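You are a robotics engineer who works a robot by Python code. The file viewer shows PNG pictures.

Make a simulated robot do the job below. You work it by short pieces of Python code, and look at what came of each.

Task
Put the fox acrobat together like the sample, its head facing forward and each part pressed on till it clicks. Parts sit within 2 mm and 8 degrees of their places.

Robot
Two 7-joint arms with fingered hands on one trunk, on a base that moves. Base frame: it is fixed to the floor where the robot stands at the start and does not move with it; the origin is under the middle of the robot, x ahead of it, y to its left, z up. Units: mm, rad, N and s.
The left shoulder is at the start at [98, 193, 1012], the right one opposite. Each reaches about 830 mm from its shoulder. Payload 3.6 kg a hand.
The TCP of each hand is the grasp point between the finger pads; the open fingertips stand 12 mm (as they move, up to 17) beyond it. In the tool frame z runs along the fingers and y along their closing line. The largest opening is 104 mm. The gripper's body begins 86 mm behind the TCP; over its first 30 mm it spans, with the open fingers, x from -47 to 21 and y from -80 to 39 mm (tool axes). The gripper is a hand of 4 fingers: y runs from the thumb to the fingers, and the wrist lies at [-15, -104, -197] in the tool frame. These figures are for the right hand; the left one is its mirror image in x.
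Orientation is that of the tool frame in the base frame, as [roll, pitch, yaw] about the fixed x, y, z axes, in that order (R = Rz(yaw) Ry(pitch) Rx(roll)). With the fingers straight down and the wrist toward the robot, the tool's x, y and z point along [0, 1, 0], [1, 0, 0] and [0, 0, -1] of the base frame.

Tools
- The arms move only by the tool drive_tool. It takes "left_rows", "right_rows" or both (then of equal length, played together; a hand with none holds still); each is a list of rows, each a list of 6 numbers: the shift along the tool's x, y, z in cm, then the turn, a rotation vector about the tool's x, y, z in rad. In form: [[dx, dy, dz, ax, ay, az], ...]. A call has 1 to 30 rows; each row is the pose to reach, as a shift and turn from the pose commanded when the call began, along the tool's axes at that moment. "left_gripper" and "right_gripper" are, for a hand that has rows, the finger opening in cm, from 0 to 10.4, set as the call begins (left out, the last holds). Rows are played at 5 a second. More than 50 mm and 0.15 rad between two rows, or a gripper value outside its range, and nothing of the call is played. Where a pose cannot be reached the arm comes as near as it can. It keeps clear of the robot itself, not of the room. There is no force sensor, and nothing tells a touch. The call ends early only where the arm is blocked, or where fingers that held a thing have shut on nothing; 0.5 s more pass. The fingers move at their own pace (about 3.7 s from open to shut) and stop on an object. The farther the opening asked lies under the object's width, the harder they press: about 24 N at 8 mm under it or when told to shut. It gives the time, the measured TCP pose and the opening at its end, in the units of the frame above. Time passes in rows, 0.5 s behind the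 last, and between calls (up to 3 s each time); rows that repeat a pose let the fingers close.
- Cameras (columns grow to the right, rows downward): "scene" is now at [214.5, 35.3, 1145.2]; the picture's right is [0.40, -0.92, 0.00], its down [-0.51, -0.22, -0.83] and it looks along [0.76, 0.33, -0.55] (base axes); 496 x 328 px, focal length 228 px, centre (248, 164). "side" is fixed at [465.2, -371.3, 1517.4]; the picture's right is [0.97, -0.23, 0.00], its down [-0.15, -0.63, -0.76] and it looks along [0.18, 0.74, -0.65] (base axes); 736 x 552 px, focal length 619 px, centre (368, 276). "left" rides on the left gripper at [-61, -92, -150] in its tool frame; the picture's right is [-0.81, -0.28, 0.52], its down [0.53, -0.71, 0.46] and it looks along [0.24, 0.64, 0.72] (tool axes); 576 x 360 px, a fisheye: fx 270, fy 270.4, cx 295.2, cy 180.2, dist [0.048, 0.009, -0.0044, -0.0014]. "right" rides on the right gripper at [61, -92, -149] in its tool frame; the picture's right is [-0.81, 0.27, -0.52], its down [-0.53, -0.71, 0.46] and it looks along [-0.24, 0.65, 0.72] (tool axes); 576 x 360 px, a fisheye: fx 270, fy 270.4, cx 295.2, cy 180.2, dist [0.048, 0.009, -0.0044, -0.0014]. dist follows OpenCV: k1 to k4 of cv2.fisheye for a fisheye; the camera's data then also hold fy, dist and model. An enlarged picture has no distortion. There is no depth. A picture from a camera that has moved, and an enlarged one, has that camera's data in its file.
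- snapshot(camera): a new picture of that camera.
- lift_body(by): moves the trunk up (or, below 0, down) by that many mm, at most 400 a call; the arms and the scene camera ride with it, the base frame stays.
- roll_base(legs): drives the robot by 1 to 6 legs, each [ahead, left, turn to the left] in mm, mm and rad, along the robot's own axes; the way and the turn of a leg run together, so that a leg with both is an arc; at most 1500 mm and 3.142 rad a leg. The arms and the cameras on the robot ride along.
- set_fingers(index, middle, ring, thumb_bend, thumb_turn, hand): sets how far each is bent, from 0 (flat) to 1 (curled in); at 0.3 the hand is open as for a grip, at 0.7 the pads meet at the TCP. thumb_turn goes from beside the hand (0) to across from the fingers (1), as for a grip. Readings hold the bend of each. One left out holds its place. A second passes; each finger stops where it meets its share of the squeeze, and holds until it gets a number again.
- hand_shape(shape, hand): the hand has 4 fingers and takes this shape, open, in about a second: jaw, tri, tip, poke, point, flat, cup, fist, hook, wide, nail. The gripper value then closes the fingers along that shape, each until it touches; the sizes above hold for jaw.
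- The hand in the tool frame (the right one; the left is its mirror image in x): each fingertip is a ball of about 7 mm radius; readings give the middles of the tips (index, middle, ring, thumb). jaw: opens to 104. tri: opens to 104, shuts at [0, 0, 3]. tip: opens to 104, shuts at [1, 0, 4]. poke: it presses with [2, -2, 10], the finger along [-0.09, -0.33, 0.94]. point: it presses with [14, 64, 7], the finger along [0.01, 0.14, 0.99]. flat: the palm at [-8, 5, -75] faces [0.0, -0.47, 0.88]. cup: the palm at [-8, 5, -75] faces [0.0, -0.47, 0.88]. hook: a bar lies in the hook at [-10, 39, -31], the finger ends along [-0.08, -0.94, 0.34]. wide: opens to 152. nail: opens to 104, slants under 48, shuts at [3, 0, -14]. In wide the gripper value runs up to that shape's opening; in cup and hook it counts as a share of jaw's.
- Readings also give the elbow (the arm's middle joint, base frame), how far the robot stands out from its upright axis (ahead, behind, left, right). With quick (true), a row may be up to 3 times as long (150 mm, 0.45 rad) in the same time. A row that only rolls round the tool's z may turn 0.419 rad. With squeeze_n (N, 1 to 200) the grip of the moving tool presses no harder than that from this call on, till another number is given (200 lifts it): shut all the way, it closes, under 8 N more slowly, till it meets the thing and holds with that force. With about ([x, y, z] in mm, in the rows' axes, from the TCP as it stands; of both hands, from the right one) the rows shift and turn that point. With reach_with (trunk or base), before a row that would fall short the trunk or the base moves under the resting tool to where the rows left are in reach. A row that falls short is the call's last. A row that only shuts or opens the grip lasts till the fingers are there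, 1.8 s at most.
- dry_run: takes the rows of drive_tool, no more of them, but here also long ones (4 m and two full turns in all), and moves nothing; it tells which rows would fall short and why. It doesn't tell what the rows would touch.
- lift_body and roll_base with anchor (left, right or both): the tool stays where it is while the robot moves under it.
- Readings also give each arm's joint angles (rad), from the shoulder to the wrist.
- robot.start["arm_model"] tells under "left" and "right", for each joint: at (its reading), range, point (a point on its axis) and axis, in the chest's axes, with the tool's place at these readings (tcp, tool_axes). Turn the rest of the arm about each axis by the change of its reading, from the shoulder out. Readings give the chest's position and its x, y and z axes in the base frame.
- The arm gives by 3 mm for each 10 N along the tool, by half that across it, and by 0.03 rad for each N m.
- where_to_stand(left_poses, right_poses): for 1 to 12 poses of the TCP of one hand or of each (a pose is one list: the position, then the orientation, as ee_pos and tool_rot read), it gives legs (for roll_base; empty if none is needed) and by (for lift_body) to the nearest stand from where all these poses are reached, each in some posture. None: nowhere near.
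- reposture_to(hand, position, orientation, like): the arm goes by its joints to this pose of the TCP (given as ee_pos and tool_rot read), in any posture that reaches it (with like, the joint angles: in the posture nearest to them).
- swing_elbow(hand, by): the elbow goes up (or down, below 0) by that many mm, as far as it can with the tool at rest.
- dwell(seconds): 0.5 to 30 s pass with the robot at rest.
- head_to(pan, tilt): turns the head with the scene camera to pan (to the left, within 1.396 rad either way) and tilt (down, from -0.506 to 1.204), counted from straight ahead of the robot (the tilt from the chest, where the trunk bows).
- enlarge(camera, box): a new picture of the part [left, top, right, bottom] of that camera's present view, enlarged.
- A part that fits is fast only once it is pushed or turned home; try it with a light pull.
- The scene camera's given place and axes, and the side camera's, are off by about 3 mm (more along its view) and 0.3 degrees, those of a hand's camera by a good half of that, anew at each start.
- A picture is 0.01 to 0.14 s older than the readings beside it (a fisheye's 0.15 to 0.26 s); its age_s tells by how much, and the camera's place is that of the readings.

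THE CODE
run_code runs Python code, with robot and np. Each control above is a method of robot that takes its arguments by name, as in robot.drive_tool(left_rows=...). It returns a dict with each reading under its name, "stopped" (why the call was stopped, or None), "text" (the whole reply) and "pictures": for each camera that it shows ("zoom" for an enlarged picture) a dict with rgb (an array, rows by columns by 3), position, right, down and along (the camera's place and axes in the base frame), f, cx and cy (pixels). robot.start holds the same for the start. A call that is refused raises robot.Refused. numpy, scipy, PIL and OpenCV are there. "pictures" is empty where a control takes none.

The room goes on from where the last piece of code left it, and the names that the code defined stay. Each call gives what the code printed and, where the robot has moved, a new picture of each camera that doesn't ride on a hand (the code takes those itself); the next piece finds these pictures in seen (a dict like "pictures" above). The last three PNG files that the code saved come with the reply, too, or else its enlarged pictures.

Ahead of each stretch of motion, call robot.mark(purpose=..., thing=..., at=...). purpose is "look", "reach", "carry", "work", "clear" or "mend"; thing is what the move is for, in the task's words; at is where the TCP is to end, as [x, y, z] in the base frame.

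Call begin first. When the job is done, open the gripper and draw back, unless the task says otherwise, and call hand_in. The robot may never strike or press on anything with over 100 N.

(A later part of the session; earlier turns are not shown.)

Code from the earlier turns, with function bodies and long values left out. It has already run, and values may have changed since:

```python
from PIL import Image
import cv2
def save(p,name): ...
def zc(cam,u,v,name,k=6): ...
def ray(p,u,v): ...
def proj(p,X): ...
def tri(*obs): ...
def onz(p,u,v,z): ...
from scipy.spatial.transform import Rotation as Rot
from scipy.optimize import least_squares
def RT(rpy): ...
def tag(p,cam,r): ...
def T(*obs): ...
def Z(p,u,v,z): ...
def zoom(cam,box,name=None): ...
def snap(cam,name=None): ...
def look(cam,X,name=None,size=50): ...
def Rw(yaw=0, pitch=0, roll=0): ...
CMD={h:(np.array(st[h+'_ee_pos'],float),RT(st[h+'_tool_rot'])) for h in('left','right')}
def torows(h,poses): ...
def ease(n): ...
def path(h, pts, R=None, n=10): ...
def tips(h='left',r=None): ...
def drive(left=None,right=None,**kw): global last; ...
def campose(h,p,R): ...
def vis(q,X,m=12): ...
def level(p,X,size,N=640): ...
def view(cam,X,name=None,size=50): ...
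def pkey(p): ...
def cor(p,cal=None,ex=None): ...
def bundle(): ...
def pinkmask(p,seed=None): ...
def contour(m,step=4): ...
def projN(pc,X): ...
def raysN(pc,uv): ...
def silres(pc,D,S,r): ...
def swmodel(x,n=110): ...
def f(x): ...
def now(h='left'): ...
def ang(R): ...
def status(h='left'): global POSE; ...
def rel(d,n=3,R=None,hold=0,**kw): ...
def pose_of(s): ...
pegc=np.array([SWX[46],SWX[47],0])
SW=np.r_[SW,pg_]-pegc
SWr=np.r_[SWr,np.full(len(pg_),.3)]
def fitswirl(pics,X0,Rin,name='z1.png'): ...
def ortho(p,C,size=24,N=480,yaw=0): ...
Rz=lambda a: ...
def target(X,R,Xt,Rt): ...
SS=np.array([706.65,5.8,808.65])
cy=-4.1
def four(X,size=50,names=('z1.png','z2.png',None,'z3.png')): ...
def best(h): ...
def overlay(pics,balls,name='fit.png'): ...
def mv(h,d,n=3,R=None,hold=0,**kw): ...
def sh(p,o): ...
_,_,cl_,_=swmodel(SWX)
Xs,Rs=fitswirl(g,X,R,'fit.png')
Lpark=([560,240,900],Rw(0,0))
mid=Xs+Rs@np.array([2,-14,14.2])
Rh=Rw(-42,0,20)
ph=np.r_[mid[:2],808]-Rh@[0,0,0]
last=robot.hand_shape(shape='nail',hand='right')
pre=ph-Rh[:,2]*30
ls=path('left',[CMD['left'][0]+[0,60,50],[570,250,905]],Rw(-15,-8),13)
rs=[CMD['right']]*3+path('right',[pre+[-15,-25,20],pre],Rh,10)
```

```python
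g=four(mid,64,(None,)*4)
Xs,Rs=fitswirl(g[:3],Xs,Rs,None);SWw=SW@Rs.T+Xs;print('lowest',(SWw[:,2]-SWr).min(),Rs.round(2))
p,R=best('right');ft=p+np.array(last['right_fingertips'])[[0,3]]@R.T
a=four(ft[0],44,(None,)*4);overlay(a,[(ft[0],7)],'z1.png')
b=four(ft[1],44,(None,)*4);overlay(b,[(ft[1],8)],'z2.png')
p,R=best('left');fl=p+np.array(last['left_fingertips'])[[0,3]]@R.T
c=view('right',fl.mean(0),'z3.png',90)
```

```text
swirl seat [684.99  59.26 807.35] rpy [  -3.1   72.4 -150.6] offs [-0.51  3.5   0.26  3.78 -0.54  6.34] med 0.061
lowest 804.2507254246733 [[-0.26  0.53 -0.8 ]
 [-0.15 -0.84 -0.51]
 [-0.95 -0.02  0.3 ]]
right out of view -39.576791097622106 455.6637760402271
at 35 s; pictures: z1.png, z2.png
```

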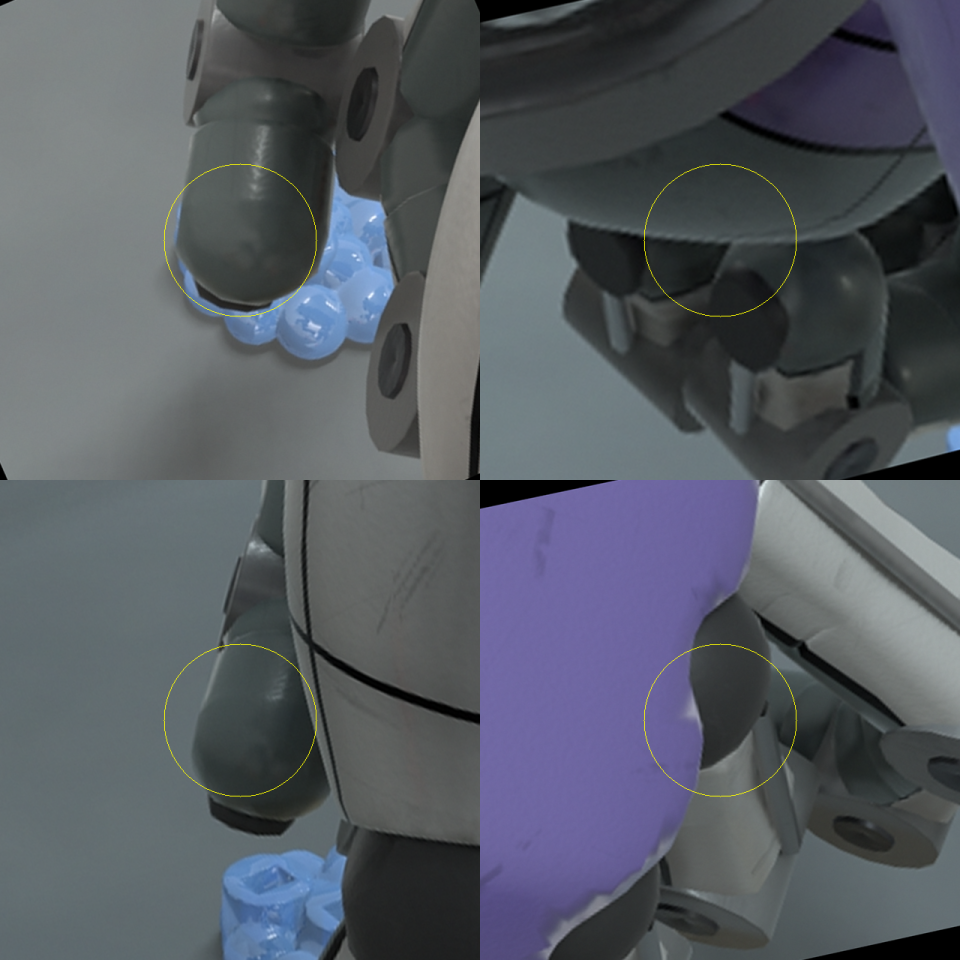

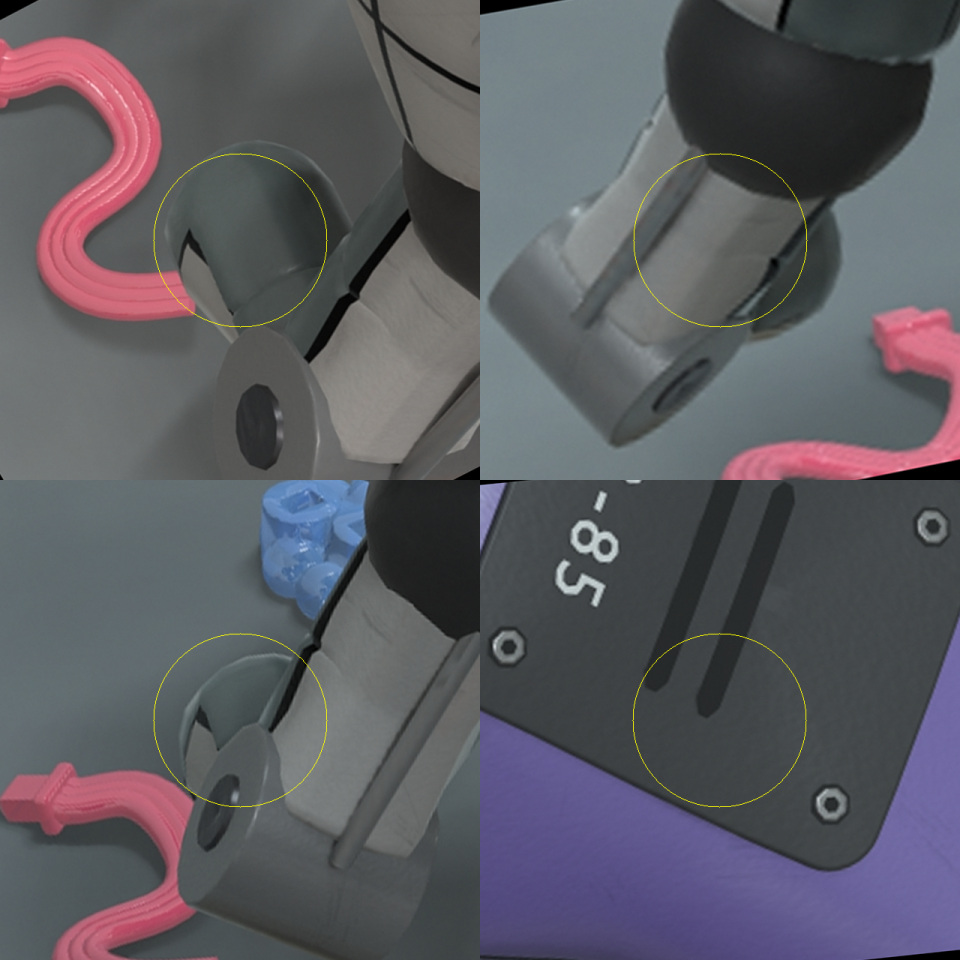

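```python
_fit=fitswirl
def fitswirl(pics,X0,Rin,name='z1.png',lowest=None,w=None):
    pics=[p for p in pics if p is not None]
    ob=[]
    for p in pics:
        pc=cor(p);uv=contour(pinkmask(p),4);D=raysN(pc,uv)
        k=abs(silres(pc,D,SW@Rin.T+X0,SWr))<5
        ob.append((pc,uv[k],D[k]))
    def f(x):
        S=SW@(Rot.from_rotvec(x[:3]/30).as_matrix()@Rin).T+X0;out=[]
        for i,(pc,uv,D) in enumerate(ob):
            out+= [silres(pc,D,S+x[3+2*i]*pc['right']+x[4+2*i]*pc['down'],SWr)]
        return np.concatenate(out)
    x=np.zeros(3+2*len(pics))
    for fs in(2.,.7,.3,.12): x=least_squares(f,x,loss='cauchy',f_scale=fs,max_nfev=20).x
    R=Rot.from_rotvec(x[:3]/30).as_matrix()@Rin
    A=np.array([pc[k] for pc,_,_ in ob for k in('right','down')]);b=x[3:].copy()
    W=np.repeat([{'side':3,'scene':1.3}.get(pc['cam'],.7) for pc,_,_ in ob] if w is None else w,2)
    A2,b2=A*W[:,None],b*W
    if lowest: A2=np.r_[A2,[[0,0,30]]];b2=np.r_[b2,30*(lowest-((SW@R.T+X0)[:,2]-SWr).min())]
    t=np.linalg.lstsq(A2,b2,rcond=None)[0];X=X0+t
    global OFFS;OFFS=(b-A@t).reshape(-1,2)
    print('swirl seat',X.round(2),'rpy',Rot.from_matrix(R).as_euler('xyz',degrees=True).round(1),'offs',OFFS.ravel().round(2),'med',np.median(abs(f(x))).round(3))
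    if name:
        ims=[]
        for i,(pc,uv,D) in enumerate(ob):
            im=np.asarray(pc['rgb']).astype(np.uint8).copy();S=SW@R.T+X0+x[3+2*i]*pc['right']+x[4+2*i]*pc['down']
            m=np.zeros(im.shape[:2],np.uint8);sc=pc['f']/np.linalg.norm(X-pc['position'])
            for (u,v),r in zip(projN(pc,S),SWr): cv2.circle(m,(int(round(u)),int(round(v))),int(round(r*sc)),1,-1)
            cv2.drawContours(im,cv2.findContours(m,cv2.RETR_LIST,cv2.CHAIN_APPROX_NONE)[0],-1,(255,255,0),1);ims.append(cv2.resize(im,(480,480),interpolation=cv2.INTER_AREA))
        while len(ims)<4: ims.append(ims[0]*0)
        Image.fromarray(np.vstack([np.hstack(ims[:2]),np.hstack(ims[2:4])])).save(name)
    return X,R
Xs,Rs=fitswirl(g[:3],Xs-[0,0,4],Rs,None,lowest=800.1)
bi=Xs+Rs@np.array([1.1,11.8,8.2]);bt=Xs+Rs@np.array([2.6,-39.7,24.0]);print(bi,bt)
u=(bi-bt)[:2];yaw=np.degrees(np.arctan2(u[1],u[0]));print('yaw',yaw,'span',np.linalg.norm(u))
Rh=Rw(yaw,0,18);gm=np.r_[(bi+bt)[:2]/2,807.3];ph=gm-Rh@np.array([0,-0.4,3.6])
robot.mark(purpose='mend',thing='pink swirl',at=ph.round(1).tolist())
last=robot.hand_shape(shape='tip',hand='right')
drive(right=path('right',[ph+[0,0,3]],Rh,11),right_gripper=4.6)
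g=four(mid,80,('z1.png','z2.png','z3.png',None))
X,R=fitswirl(g[:3],Xs,Rs,None,lowest=800.1)
```

```text
swirl seat [683.8   59.51 803.19] rpy [  -1.9   72.3 -150. ] offs [-0.85  0.6   0.76 -0.26 -0.83  2.41] med 0.079
[683.11215221  45.17744027 804.5121562 ] [642.79295385  80.72174749 808.39860297]
yaw -41.39852259760447 span 53.74974912902814
t 38.7 stopped None right pos [665.5  61.7 812.5] (end [664.1, 60.6, 813.0] ) cmd [662.5  61.9 813.7] rpy [ 18.1    0.27 -41.25] cmd [ 18.    0.  -41.4] open 45.9 tip [0.52, 0.93, 0.95, 0.53, 1.0]
  tips tool [[-0.1, 30.5, 4.2], [0.8, -32.1, 2.4]] world [[689.2, 42.5, 808.4], [642.3, 84.0, 810.6]] chest [82.3, -0.6, 1025.4]
swirl seat [684.69  59.4  803.2 ] rpy [  -2.9   72.4 -150.1] offs [-1.04  0.69  0.29  0.11  0.21  0.11] med 0.097
at 39 s; pictures: scene, side, z1.png, z2.png, z3.png
```

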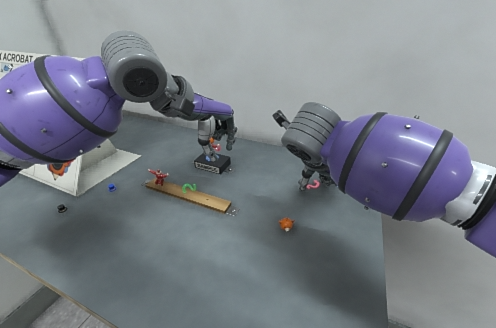

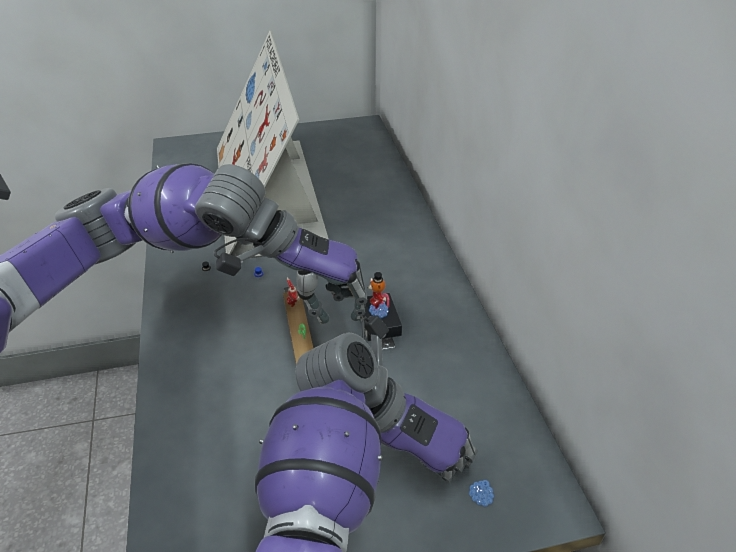

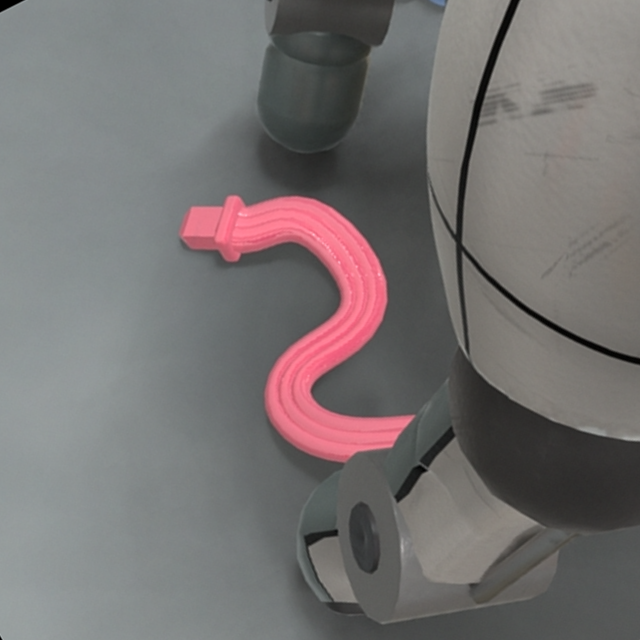

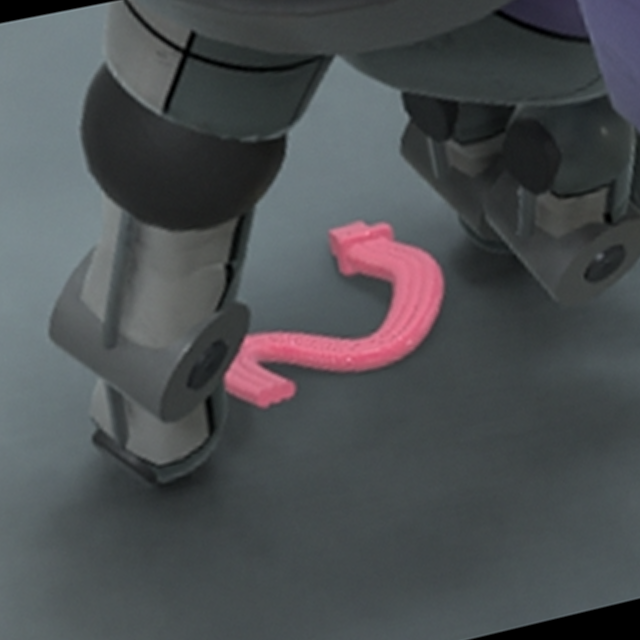

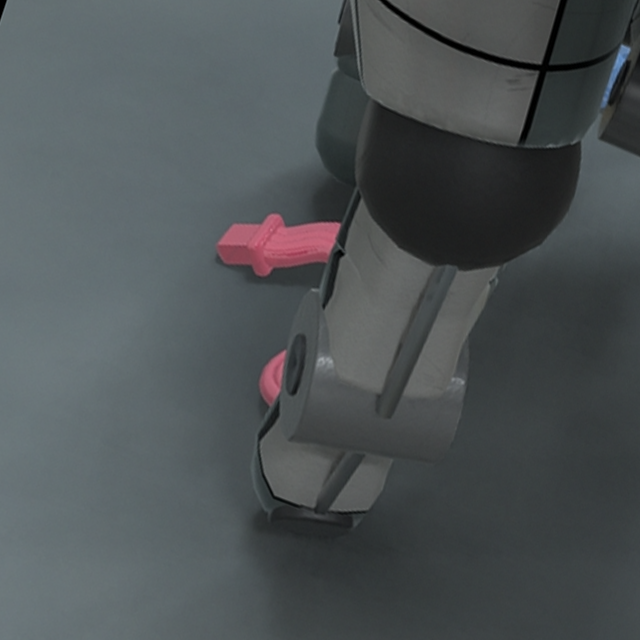

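```python
Xs,Rs=X,R
gs=[sh(p,o) for p,o in zip(g,OFFS)]
ix=tri((gs[0],308,101),(gs[2],367,133),(gs[1],505,200));th=tri((gs[0],368,545),(gs[2],320,460),(gs[1],157,418))
print(ix,th)
bi=Xs+Rs@np.array([1.1,11.8,8.2]);bt=Xs+Rs@np.array([2.6,-39.7,24.0]);print('want',bi,bt)
Rf=Rz(yaw)
print('along/across/up: index',Rf.T@(ix[0]-bi),'thumb',Rf.T@(th[0]-bt))
p,R=best('right');ft=p+np.array(last['right_fingertips'])[[0,3]]@R.T
print('readings',ft.round(1),Rf.T@(ft[0]-bi),Rf.T@(ft[1]-bt))
```

```text
(array([686.4,  40.7, 810.8]), [0.2, 0.9, 0.8]) (array([639.8,  81.4, 810.4]), [0.2, 1.0, 0.9])
want [684.19011118  45.04900814 804.44862361] [643.40325431  80.02884651 808.56969316]
along/across/up: index [ 4.53366631 -1.80093036  6.35137639] thumb [-3.60963594 -1.35426434  1.83030684]
readings [[688.5  42.  808.6]
 [641.6  83.4 810.9]] [5.27210833 0.53243991 4.1454147 ] [-3.59110435  1.39463132  2.30999952]
at 39 s; pictures: none, as the robot has not moved
```

```python
mv('right',Rf@np.array([-0.4,1.6,-2.3]),3)
mv('right',[0,0,0],1,right_gripper=0,squeeze_n=3)
g=four(mid,80,('z1.png','z2.png',None,None))
X,R=fitswirl(g[:3],Xs,Rs,None);print('lowest',((SW@R.T+X)[:,2]-SWr).min())
```

```text
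t 39.6 stopped None right pos [665.8  62.1 812. ] (end [664.0, 62.5, 812.3] ) cmd [663.3  63.3 811.4] rpy [ 18.06   0.36 -41.12] cmd [ 18.    0.  -41.4] open 45.9 tip [0.52, 0.93, 0.95, 0.53, 1.0]
  tips tool [[-0.1, 30.5, 4.2], [0.8, -32.1, 2.4]] world [[689.5, 43.0, 807.8], [642.6, 84.4, 810.2]] chest [82.1, -0.7, 1025.5]
t 41.1 stopped None right pos [665.8  62.2 811.8] (end [664.0, 62.6, 812.0] ) cmd [663.3  63.3 811.4] rpy [ 18.08   0.27 -41.16] cmd [ 18.    0.  -41.4] open 29.5 tip [0.6, 0.96, 0.98, 0.57, 1.0]
  tips tool [[0.2, 19.6, 3.5], [1.7, -24.0, 3.5]] world [[681.4, 50.3, 808.5], [649.5, 80.1, 809.1]] chest [82.0, -0.6, 1025.5]
swirl seat [684.71  60.14 802.65] rpy [ -34.4   75.1 -175.8] offs [-0.61  0.33  0.03 -0.06  0.65 -0.01] med 0.085
lowest 799.7010823427523
at 41 s; pictures: scene, side, z1.png, z2.png
```

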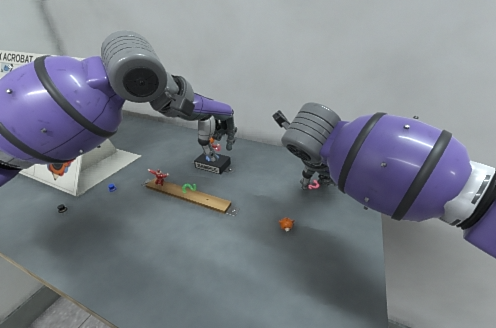

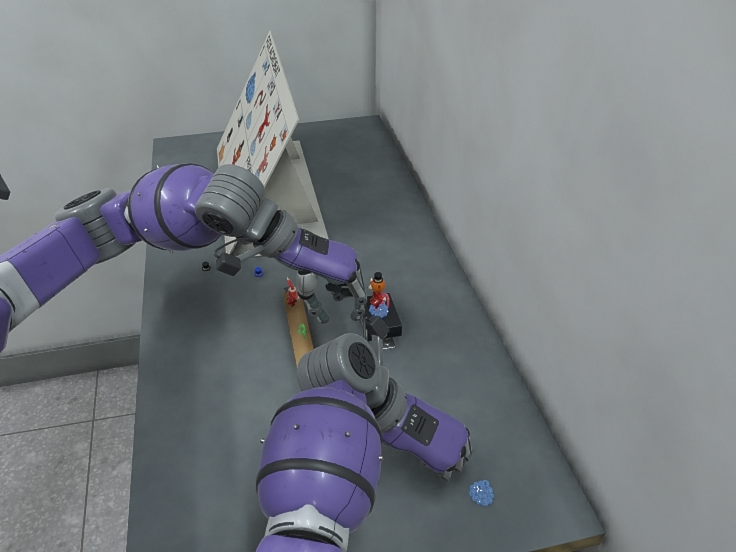

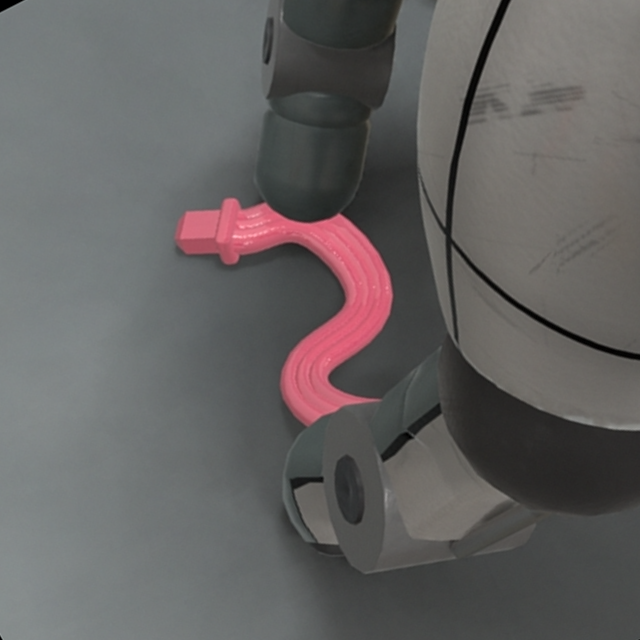

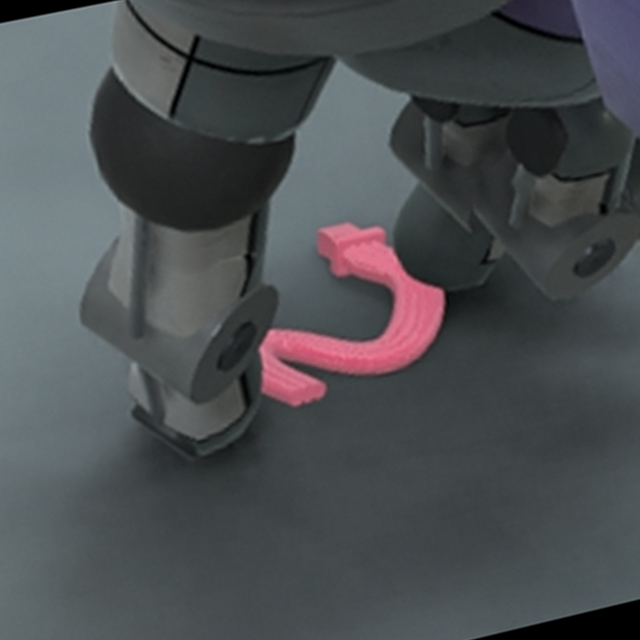

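```python
gs=[sh(p,o) for p,o in zip(g,OFFS)]
ix=tri((gs[0],306,170),(gs[1],446,240));th=tri((gs[0],354,487),(gs[1],196,394))
print(ix,th)
p,Rr=best('right');ft=p+np.array(last['right_fingertips'])[[0,3]]@Rr.T
Sw=SW@R.T+X
for nm,c in(('ix',ix[0]),('th',th[0]),('ix read',ft[0]),('th read',ft[1])):
    d=np.linalg.norm(Sw-c,axis=1)-SWr;i=d.argmin()
    print(nm,c.round(1),'part',(R.T@(c-X)).round(1),'dist to surface',d[i].round(1),'at',SW[i].round(1),Sw[i].round(1),'dir',((c-Sw[i])/np.linalg.norm(c-Sw[i])).round(2))
print(R.round(2))
a=four(Sw[20]+[0,0,3],36,(None,)*4);b=four(Sw[100],36,(None,)*4)
overlay([a[0],a[1],b[0],b[1]],[],'z1.png')
```

```text
(array([680.7,  47.9, 807.3]), [0.1, 0.1]) (array([646.3,  77.2, 807.9]), [0.0, 0.0])
ix [680.7  47.9 807.3] part [-3.2  6.5 11.6] dist to surface 4.0 at [ 1.2  3.4 10.1] [678.8  51.1 803.1] dir [ 0.34 -0.57  0.75]
th [646.3  77.2 807.9] part [  4.5 -37.4  19.5] dist to surface 5.8 at [  2.7 -30.7  20.3] [650.2  71.5 808.8] dir [-0.55  0.82 -0.13]
ix read [680.5  50.5 808.6] part [-4.4  4.2 10.4] dist to surface 4.1 at [1.1 3.4 9.5] [679.3  51.5 803.1] dir [ 0.2  -0.18  0.96]
th read [648.6  80.3 809.2] part [  2.5 -38.5  16.1] dist to surface 7.4 at [  2.7 -30.3  18.6] [651.7  72.2 808.3] dir [-0.36  0.93  0.1 ]
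[[-0.26  0.6  -0.75]
 [-0.02 -0.78 -0.62]
 [-0.97 -0.15  0.21]]
at 41 s; pictures: z1.png
```

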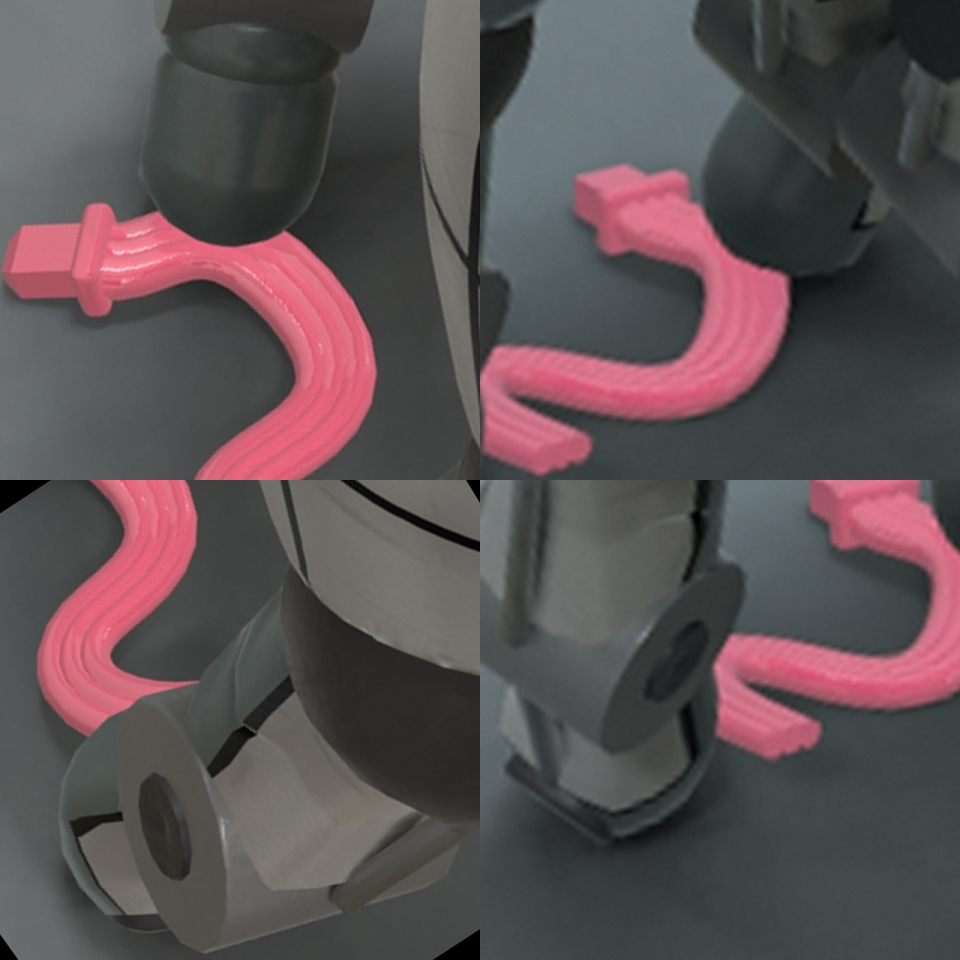

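```python
Xs,Rs=X,R
tailp=np.array([2.6,-29.25,25.0]);Tl=Xs+Rs@tailp
robot.mark(purpose='mend',thing='pink swirl',at=(Tl+[0,0,3.5]).round(1).tolist())
p0=CMD['right'][0]
ps=[CMD['right']]*3+path('right',[p0+[0,0,20],np.r_[Tl[:2],830]+[-3,-2,0]],Rw(-52,0,22),7)
drive(right=ps,right_gripper=4.4)
g=four(mid,70,('z1.png','z2.png',None,None))
Xs,Rs=fitswirl(g[:3],Xs,Rs,'fit.png',lowest=800.1);print(Rs.round(2),Xs+Rs@tailp)
```

```text
t 44.4 stopped None right pos [647.5  65.4 829.8] (end [647.1, 64.8, 830.6] ) cmd [644.5  65.5 830. ] rpy [ 22.2   -0.04 -51.76] cmd [ 22.   0. -52.] open 43.2 tip [0.53, 0.93, 0.95, 0.54, 1.0]
  tips tool [[0.0, 29.0, 3.7], [0.3, -29.6, 2.6]] world [[666.5, 43.5, 826.4], [630.1, 89.5, 827.5]] chest [81.2, -0.6, 1024.3]
swirl seat [684.49  60.79 803.18] rpy [  -1.5   72.4 -142.5] offs [-1.5   1.27  0.38  0.17  0.4  -0.45] med 0.088
[[-0.24  0.63 -0.74]
 [-0.18 -0.78 -0.6 ]
 [-0.95 -0.01  0.3 ]] [646.98850999  68.06913769 808.47858601]
at 44 s; pictures: scene, side, z1.png, z2.png, fit.png
```

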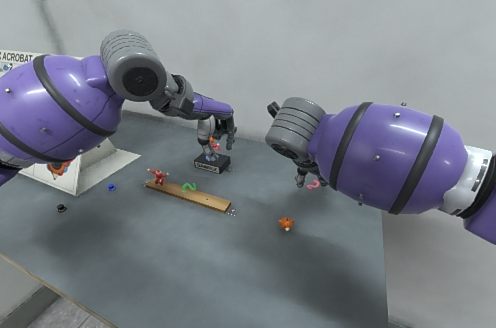

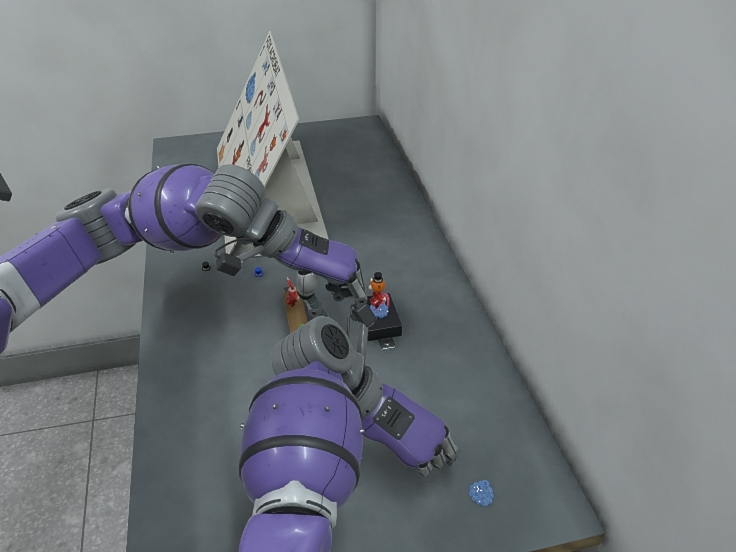

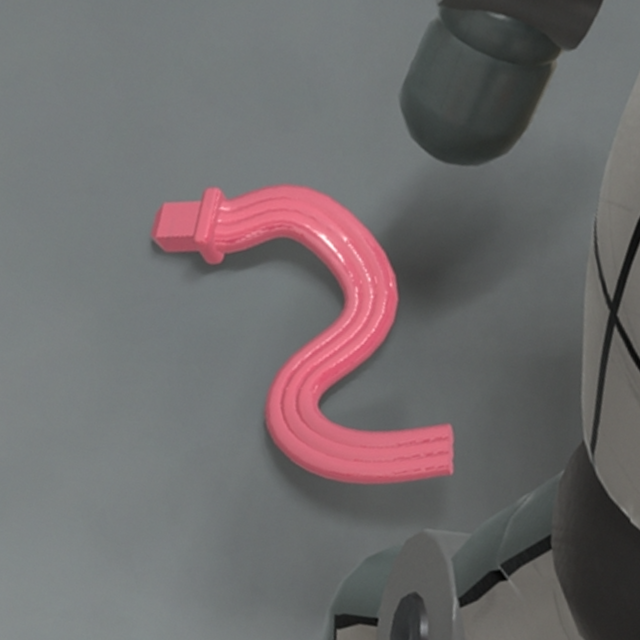

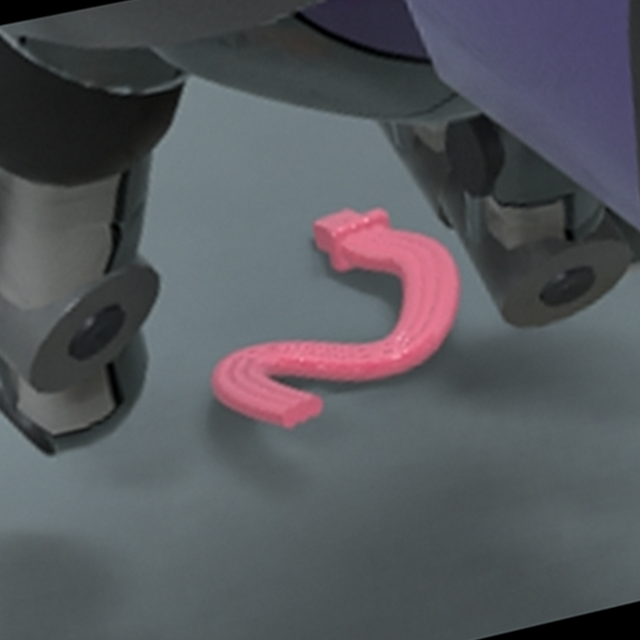

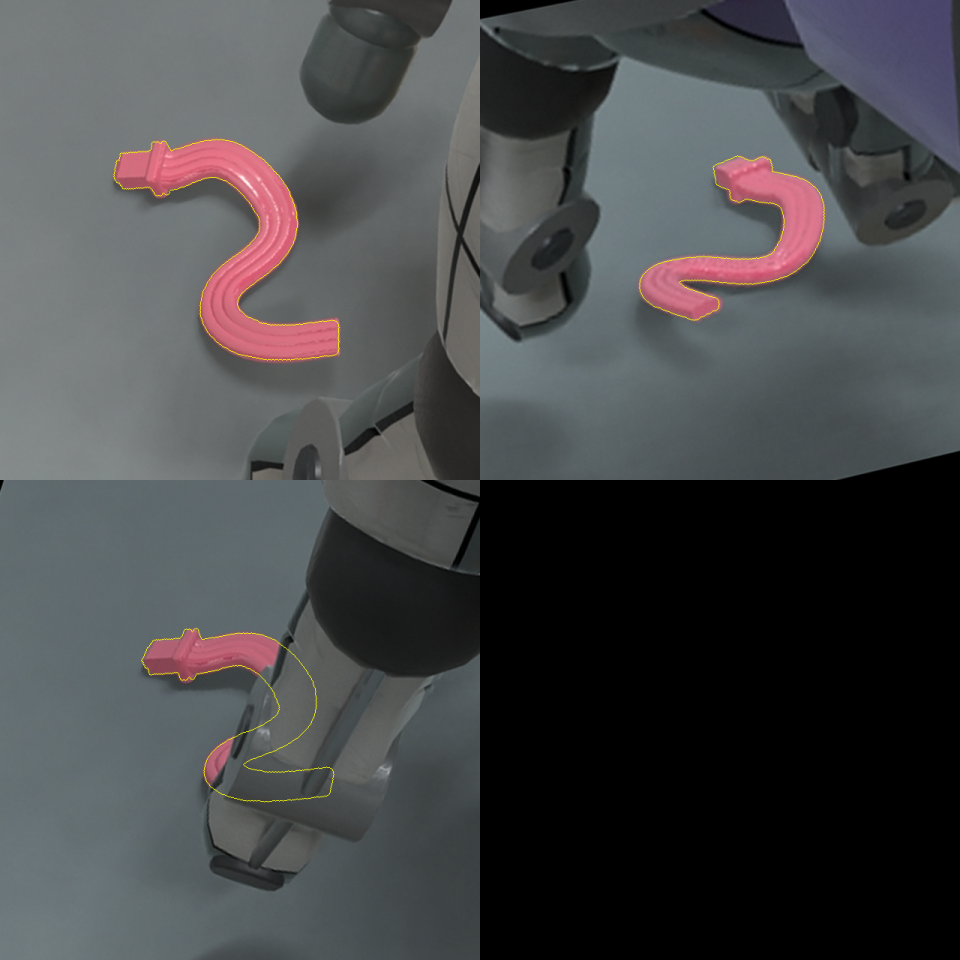

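```python
tailp=np.array([2.6,-29.25,25.3]);Tl=Xs+Rs@tailp
yaw=np.degrees(np.arctan2(Rs[1,1],Rs[0,1]))+2;Rf=Rz(yaw)
for roll in(16,22,26):
    Rh=Rw(yaw,0,roll);ph=Tl-Rh@np.array([0.2,-0.2,3.8])
    M=Rz(cy)@Rs.T;pi_=SS+[0,0,5]+M@(ph-Xs);Ri=M@Rh
    rs=path('right',[ph],Rh,4);rv=Rot.from_matrix(Rh.T@Ri).as_rotvec()
    rs+=[(ph+(pi_-ph)*s+[0,0,40*np.sin(np.pi*s)**.5],Rh@Rot.from_rotvec(rv*s).as_matrix()) for s in np.linspace(.05,.999,20)]
    print(yaw,roll,'ins',pi_.round(),ang(Ri),'cam',(pi_+Ri@[61,-92,-149]).round(),robot.dry_run(right_rows=torows('right',rs))['text'].split('\n')[0])
Rh=Rw(yaw,0,19);ph=Tl-Rh@np.array([0.2,-0.2,3.8])
offc=np.array([0.4,-2.5,0])
tg=ph-offc-Rf[:,0]*1.2;tg[2]=814.2
drive(right=path('right',[tg+[0,0,8],tg],Rh,10),right_gripper=1.3)
g=four(Tl+[8,-4,0],60,('z1.png','z2.png','z3.png',None))
X,R=fitswirl(g[:3],Xs,Rs,None,lowest=800.1)
```

```text
-49.106229933344046 16 ins [704. -23. 841.] [-56.43   1.77  86.94] cam [ 542. -106.  876.] every row is in reach
-49.106229933344046 22 ins [704. -23. 842.] [-50.43   1.77  86.94] cam [ 546. -105.  892.] every row is in reach
-49.106229933344046 26 ins [705. -23. 842.] [-46.43   1.77  86.94] cam [ 550. -105.  903.] every row is in reach
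t 46.5 stopped None right pos [647.9  70.1 814. ] (end [645.4, 68.6, 815.1] ) cmd [644.6  70.2 814.2] rpy [ 19.53   0.14 -49.43] cmd [ 19.     0.   -49.11] open 13.9 tip [0.65, 0.93, 0.95, 0.64, 1.0]
  tips tool [[2.0, 13.1, 4.2], [0.3, -14.2, 3.4]] world [[658.9, 62.3, 810.7], [639.8, 81.8, 810.9]] chest [81.1, -0.6, 1024.3]
swirl seat [684.65  60.82 803.19] rpy [  -2.2   72.4 -143.1] offs [-1.64  0.67  0.37  0.33  0.3   0.29] med 0.079
at 47 s; pictures: scene, side, z1.png, z2.png, z3.png
```

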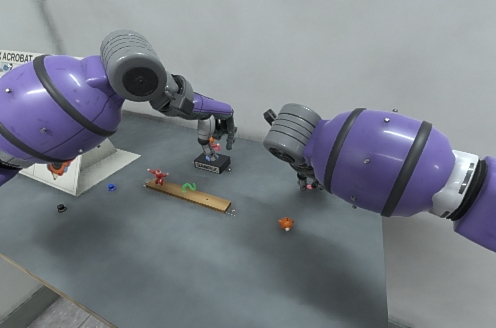

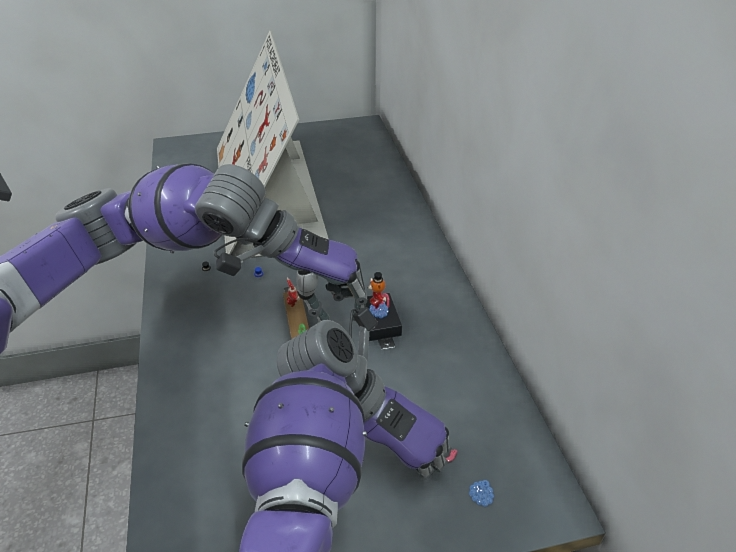

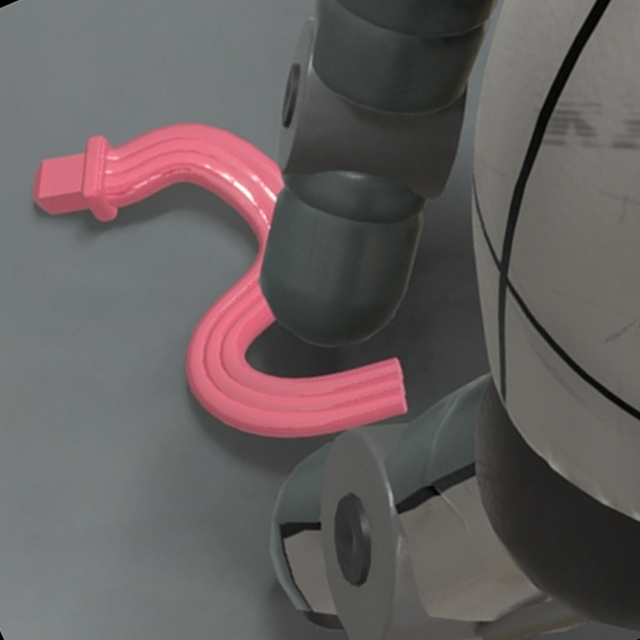

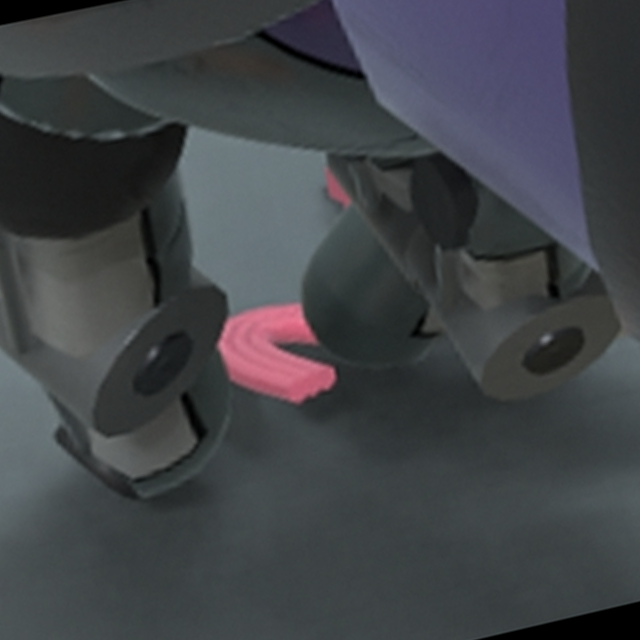

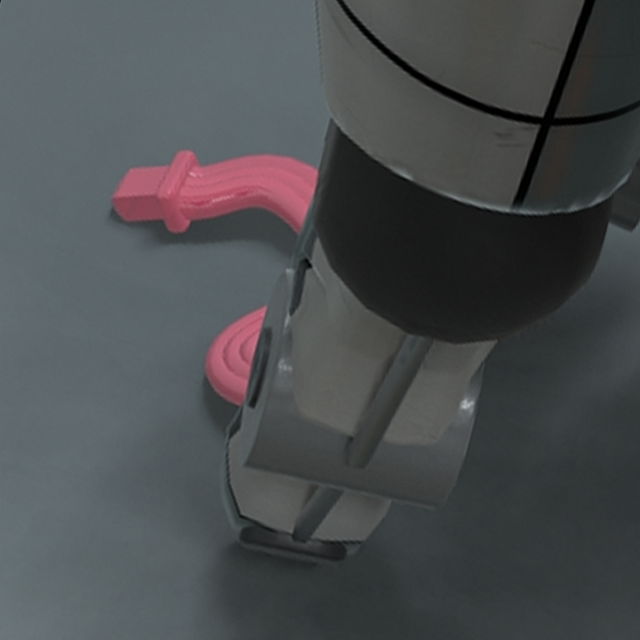

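```python
Xs,Rs=X,R;Tl=Xs+Rs@tailp
gs=[sh(p,o) for p,o in zip(g,OFFS)]
ix=tri((gs[0],335,274),(gs[1],375,294));th=tri((gs[0],357,530),(gs[1],145,410),(gs[2],312,475))
print(ix,th,Tl)
print('along/across/up: index',Rf.T@(ix[0]-Tl),'thumb',Rf.T@(th[0]-Tl))
print('part',Rs.T@(ix[0]-Xs),Rs.T@(th[0]-Xs))
```

```text
(array([654.6,  59.2, 812.3]), [0.1, 0.1]) (array([637. ,  78.9, 811.6]), [0.3, 0.3, 0.3]) [646.93253841  67.82174012 808.7144543 ]
along/across/up: index [11.53695579  0.15172675  3.5855457 ] thumb [-14.87675172  -0.25577232   2.8855457 ]
part [ -1.10781605 -17.76750004  25.92032459] [  0.24263107 -44.14345203  26.82886672]
at 47 s; pictures: none, as the robot has not moved
```

```python
mv('right',Rf@np.array([1.2,0.3,-2.8]),3)
g=four(Tl+[3,-2,0],50,('z1.png','z2.png','z3.png',None))
X,R=fitswirl(g[:3],Xs,Rs,None,lowest=800.1)
```

```text
t 47.9 stopped None right pos [648.   68.6 812.1] (end [647.6, 68.6, 813.9] ) cmd [645.6  69.5 811.4] rpy [ 19.21  -0.   -49.21] cmd [ 19.     0.   -49.11] open 11.2 tip [0.65, 0.93, 0.95, 0.66, 1.0]
  tips tool [[2.0, 13.1, 4.2], [0.3, -14.2, 2.8]] world [[659.0, 60.8, 808.7], [639.6, 80.2, 809.5]] chest [80.8, -0.6, 1024.4]
swirl seat [686.23  60.78 803.19] rpy [  -2.2   72.4 -142.4] offs [-0.55 -0.03  0.14  0.17 -0.07  0.32] med 0.077
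at 48 s; pictures: scene, side, z1.png, z2.png, z3.png
```

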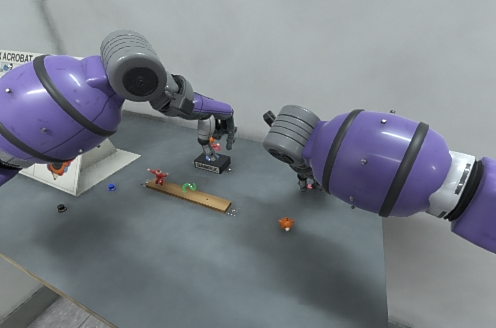

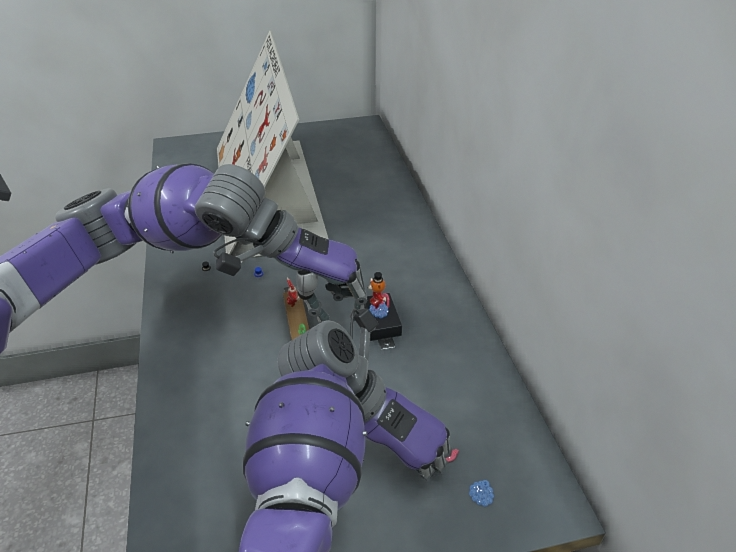

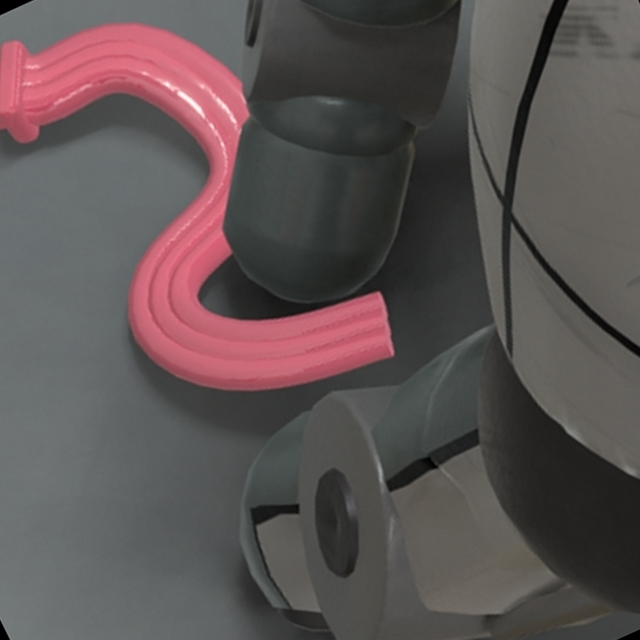

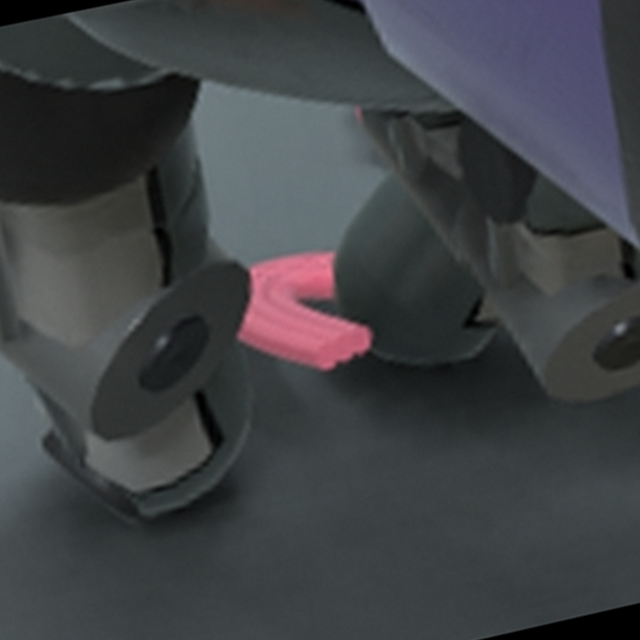

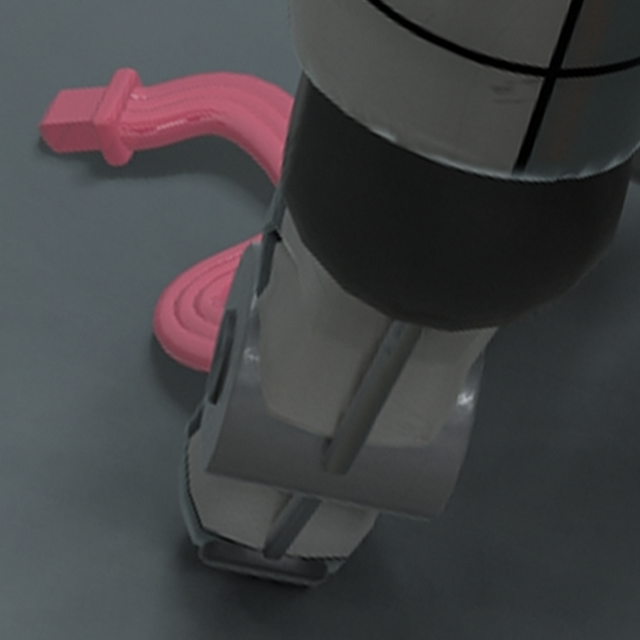

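```python
Xs,Rs=X,R;Tl=Xs+Rs@tailp
gs=[sh(p,o) for p,o in zip(g,OFFS)]
ix=tri((gs[0],312,215),(gs[1],420,278));th=tri((gs[0],345,512),(gs[1],148,417),(gs[2],287,480))
print(ix,th,Tl)
print('along/across/up: index',Rf.T@(ix[0]-Tl),'thumb',Rf.T@(th[0]-Tl))
print('part',Rs.T@(ix[0]-Xs),Rs.T@(th[0]-Xs))
Sw=SW@Rs.T+Xs;d=np.linalg.norm(Sw-ix[0],axis=1)-SWr;k_=SW[:,1]>-20;print('index to arch',d[k_].min(),'to tail',d[~k_].min())
print('thumb nail ends',tri((gs[1],43,433),(gs[2],199,549)),tri((gs[1],135,500),(gs[2],327,568)))
```

```text
(array([655.5,  58.4, 809.3]), [0.1, 0.1]) (array([638. ,  78.1, 808.4]), [0.4, 0.4, 0.1]) [648.42955917  67.36365432 808.67345341]
along/across/up: index [11.40457237 -0.52341304  0.62654659] thumb [-14.94366928  -0.85531964  -0.27345341]
part [  1.96253524 -17.84462502  25.79178554] [  3.37773346 -44.16760171  26.28989377]
index to arch 8.226954991617625 to tail 8.57909723078207
thumb nail ends (array([637.5,  86.5, 806.5]), [0.0, 0.0]) (array([631.6,  79. , 804.9]), [0.1, 0.1])
at 48 s; pictures: none, as the robot has not moved
```

```python
mv('right',Rf@np.array([0.6,0.6,0]),1,hold=4,right_gripper=0,squeeze_n=2.5)
g=four(Tl+[8,-4,0],60,('z1.png','z2.png',None,None))
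X,R=fitswirl(g[:3],Xs,Rs,None);print(R.round(2),'lowest',((SW@R.T+X)[:,2]-SWr).min())
```

```text
t 49.2 stopped None right pos [648.8  68.1 811.3] (end [648.6, 68.8, 810.9] ) cmd [646.5  69.4 811.4] rpy [ 19.29  -0.02 -49.24] cmd [ 19.     0.   -49.11] open 0.2 tip [0.7, 0.96, 0.98, 0.7, 1.0]
  tips tool [[1.8, 4.5, 3.5], [0.7, -4.0, 2.4]] world [[653.9, 66.5, 808.6], [647.2, 72.1, 809.2]] chest [80.9, -0.6, 1024.4]
swirl seat [687.24  67.3  810.84] rpy [ 91.1  75.7 -42.1] offs [-0.11  0.1   0.02 -0.04  0.14  0.09] med 0.185
[[ 0.18  0.71 -0.68]
 [-0.17 -0.66 -0.73]
 [-0.97  0.25 -0.  ]] lowest 799.3754457597149
at 49 s; pictures: scene, side, z1.png, z2.png
```

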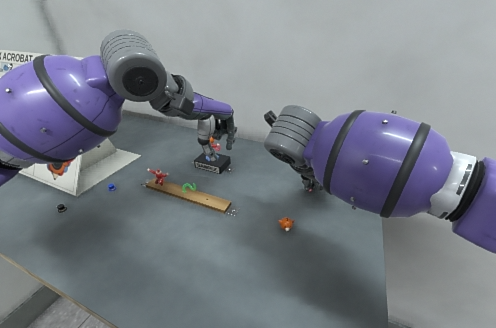

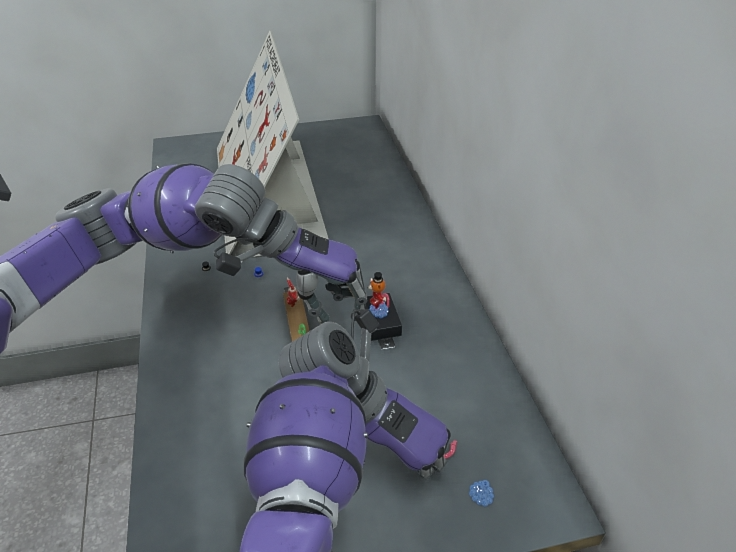

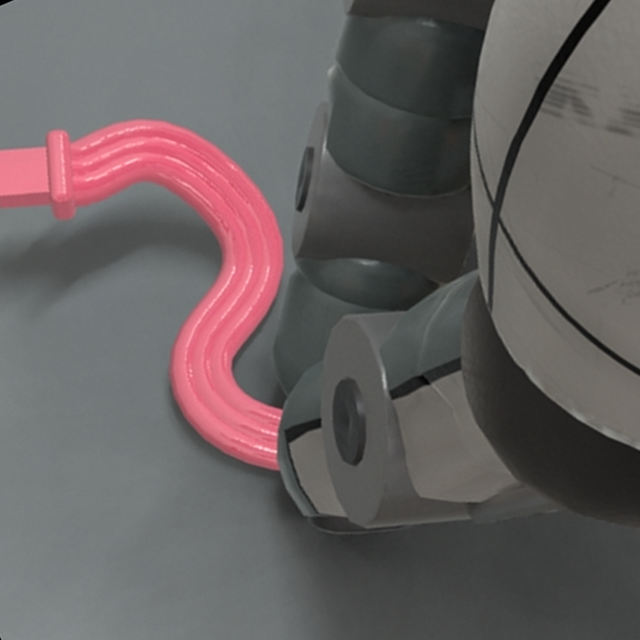

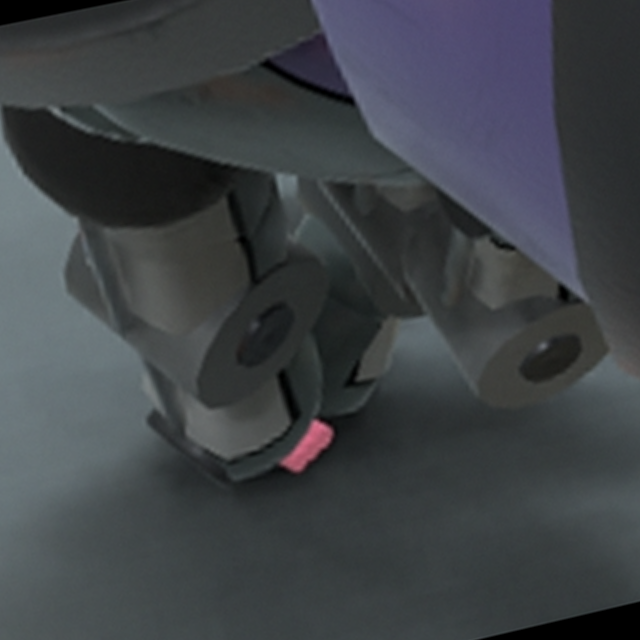

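```python
g=four([668,64,806],70,(None,)*4)
Xs,Rs=fitswirl(g,X,R,'fit.png');print(Rs.round(2))
Sw=SW@Rs.T+Xs
for a,b in zip((cl_-pegc)[::9],((cl_-pegc)@Rs.T+Xs)[::9]): print(a.round(1),b.round(1))
a=four([649,68,803],30,(None,)*4);overlay(a[:3],[],'z1.png')
```

```text
swirl seat [686.43  67.68 811.55] rpy [ 95.   77.7 -37.8] offs [-0.11  0.3   0.3   0.1   0.19  0.26  0.01 -0.06] med 0.13
[[ 0.17  0.72 -0.68]
 [-0.13 -0.67 -0.73]
 [-0.98  0.21 -0.02]]
[ 0.2 -0.6  2.1] [684.7  66.5 811.2]
[0.7 1.1 6.5] [683.   62.1 810.9]
[ 1.5  1.7 11.1] [680.4  58.2 810.2]
[ 3.2 -0.7 15.2] [676.2  56.5 808. ]
[ 5.1 -4.5 18.3] [671.7  56.6 805.2]
[ 6.4 -9.1 19. ] [668.1  59.  803. ]
[  6.2 -13.6  16.4] [666.6  63.9 802.3]
[  5.1 -17.5  13.1] [665.9  69.1 802.6]
[  3.8 -22.5  12.3] [662.6  73.1 802.8]
[  3.1 -26.7  15.2] [657.6  73.9 802.6]
[  2.7 -28.8  19.6] [653.   72.1 802.4]
[  2.6 -29.3  24.3] [649.4  69.  802.3]
[  2.7 -28.9  29.4] [646.3  64.9 802.3]
at 49 s; pictures: fit.png, z1.png
```

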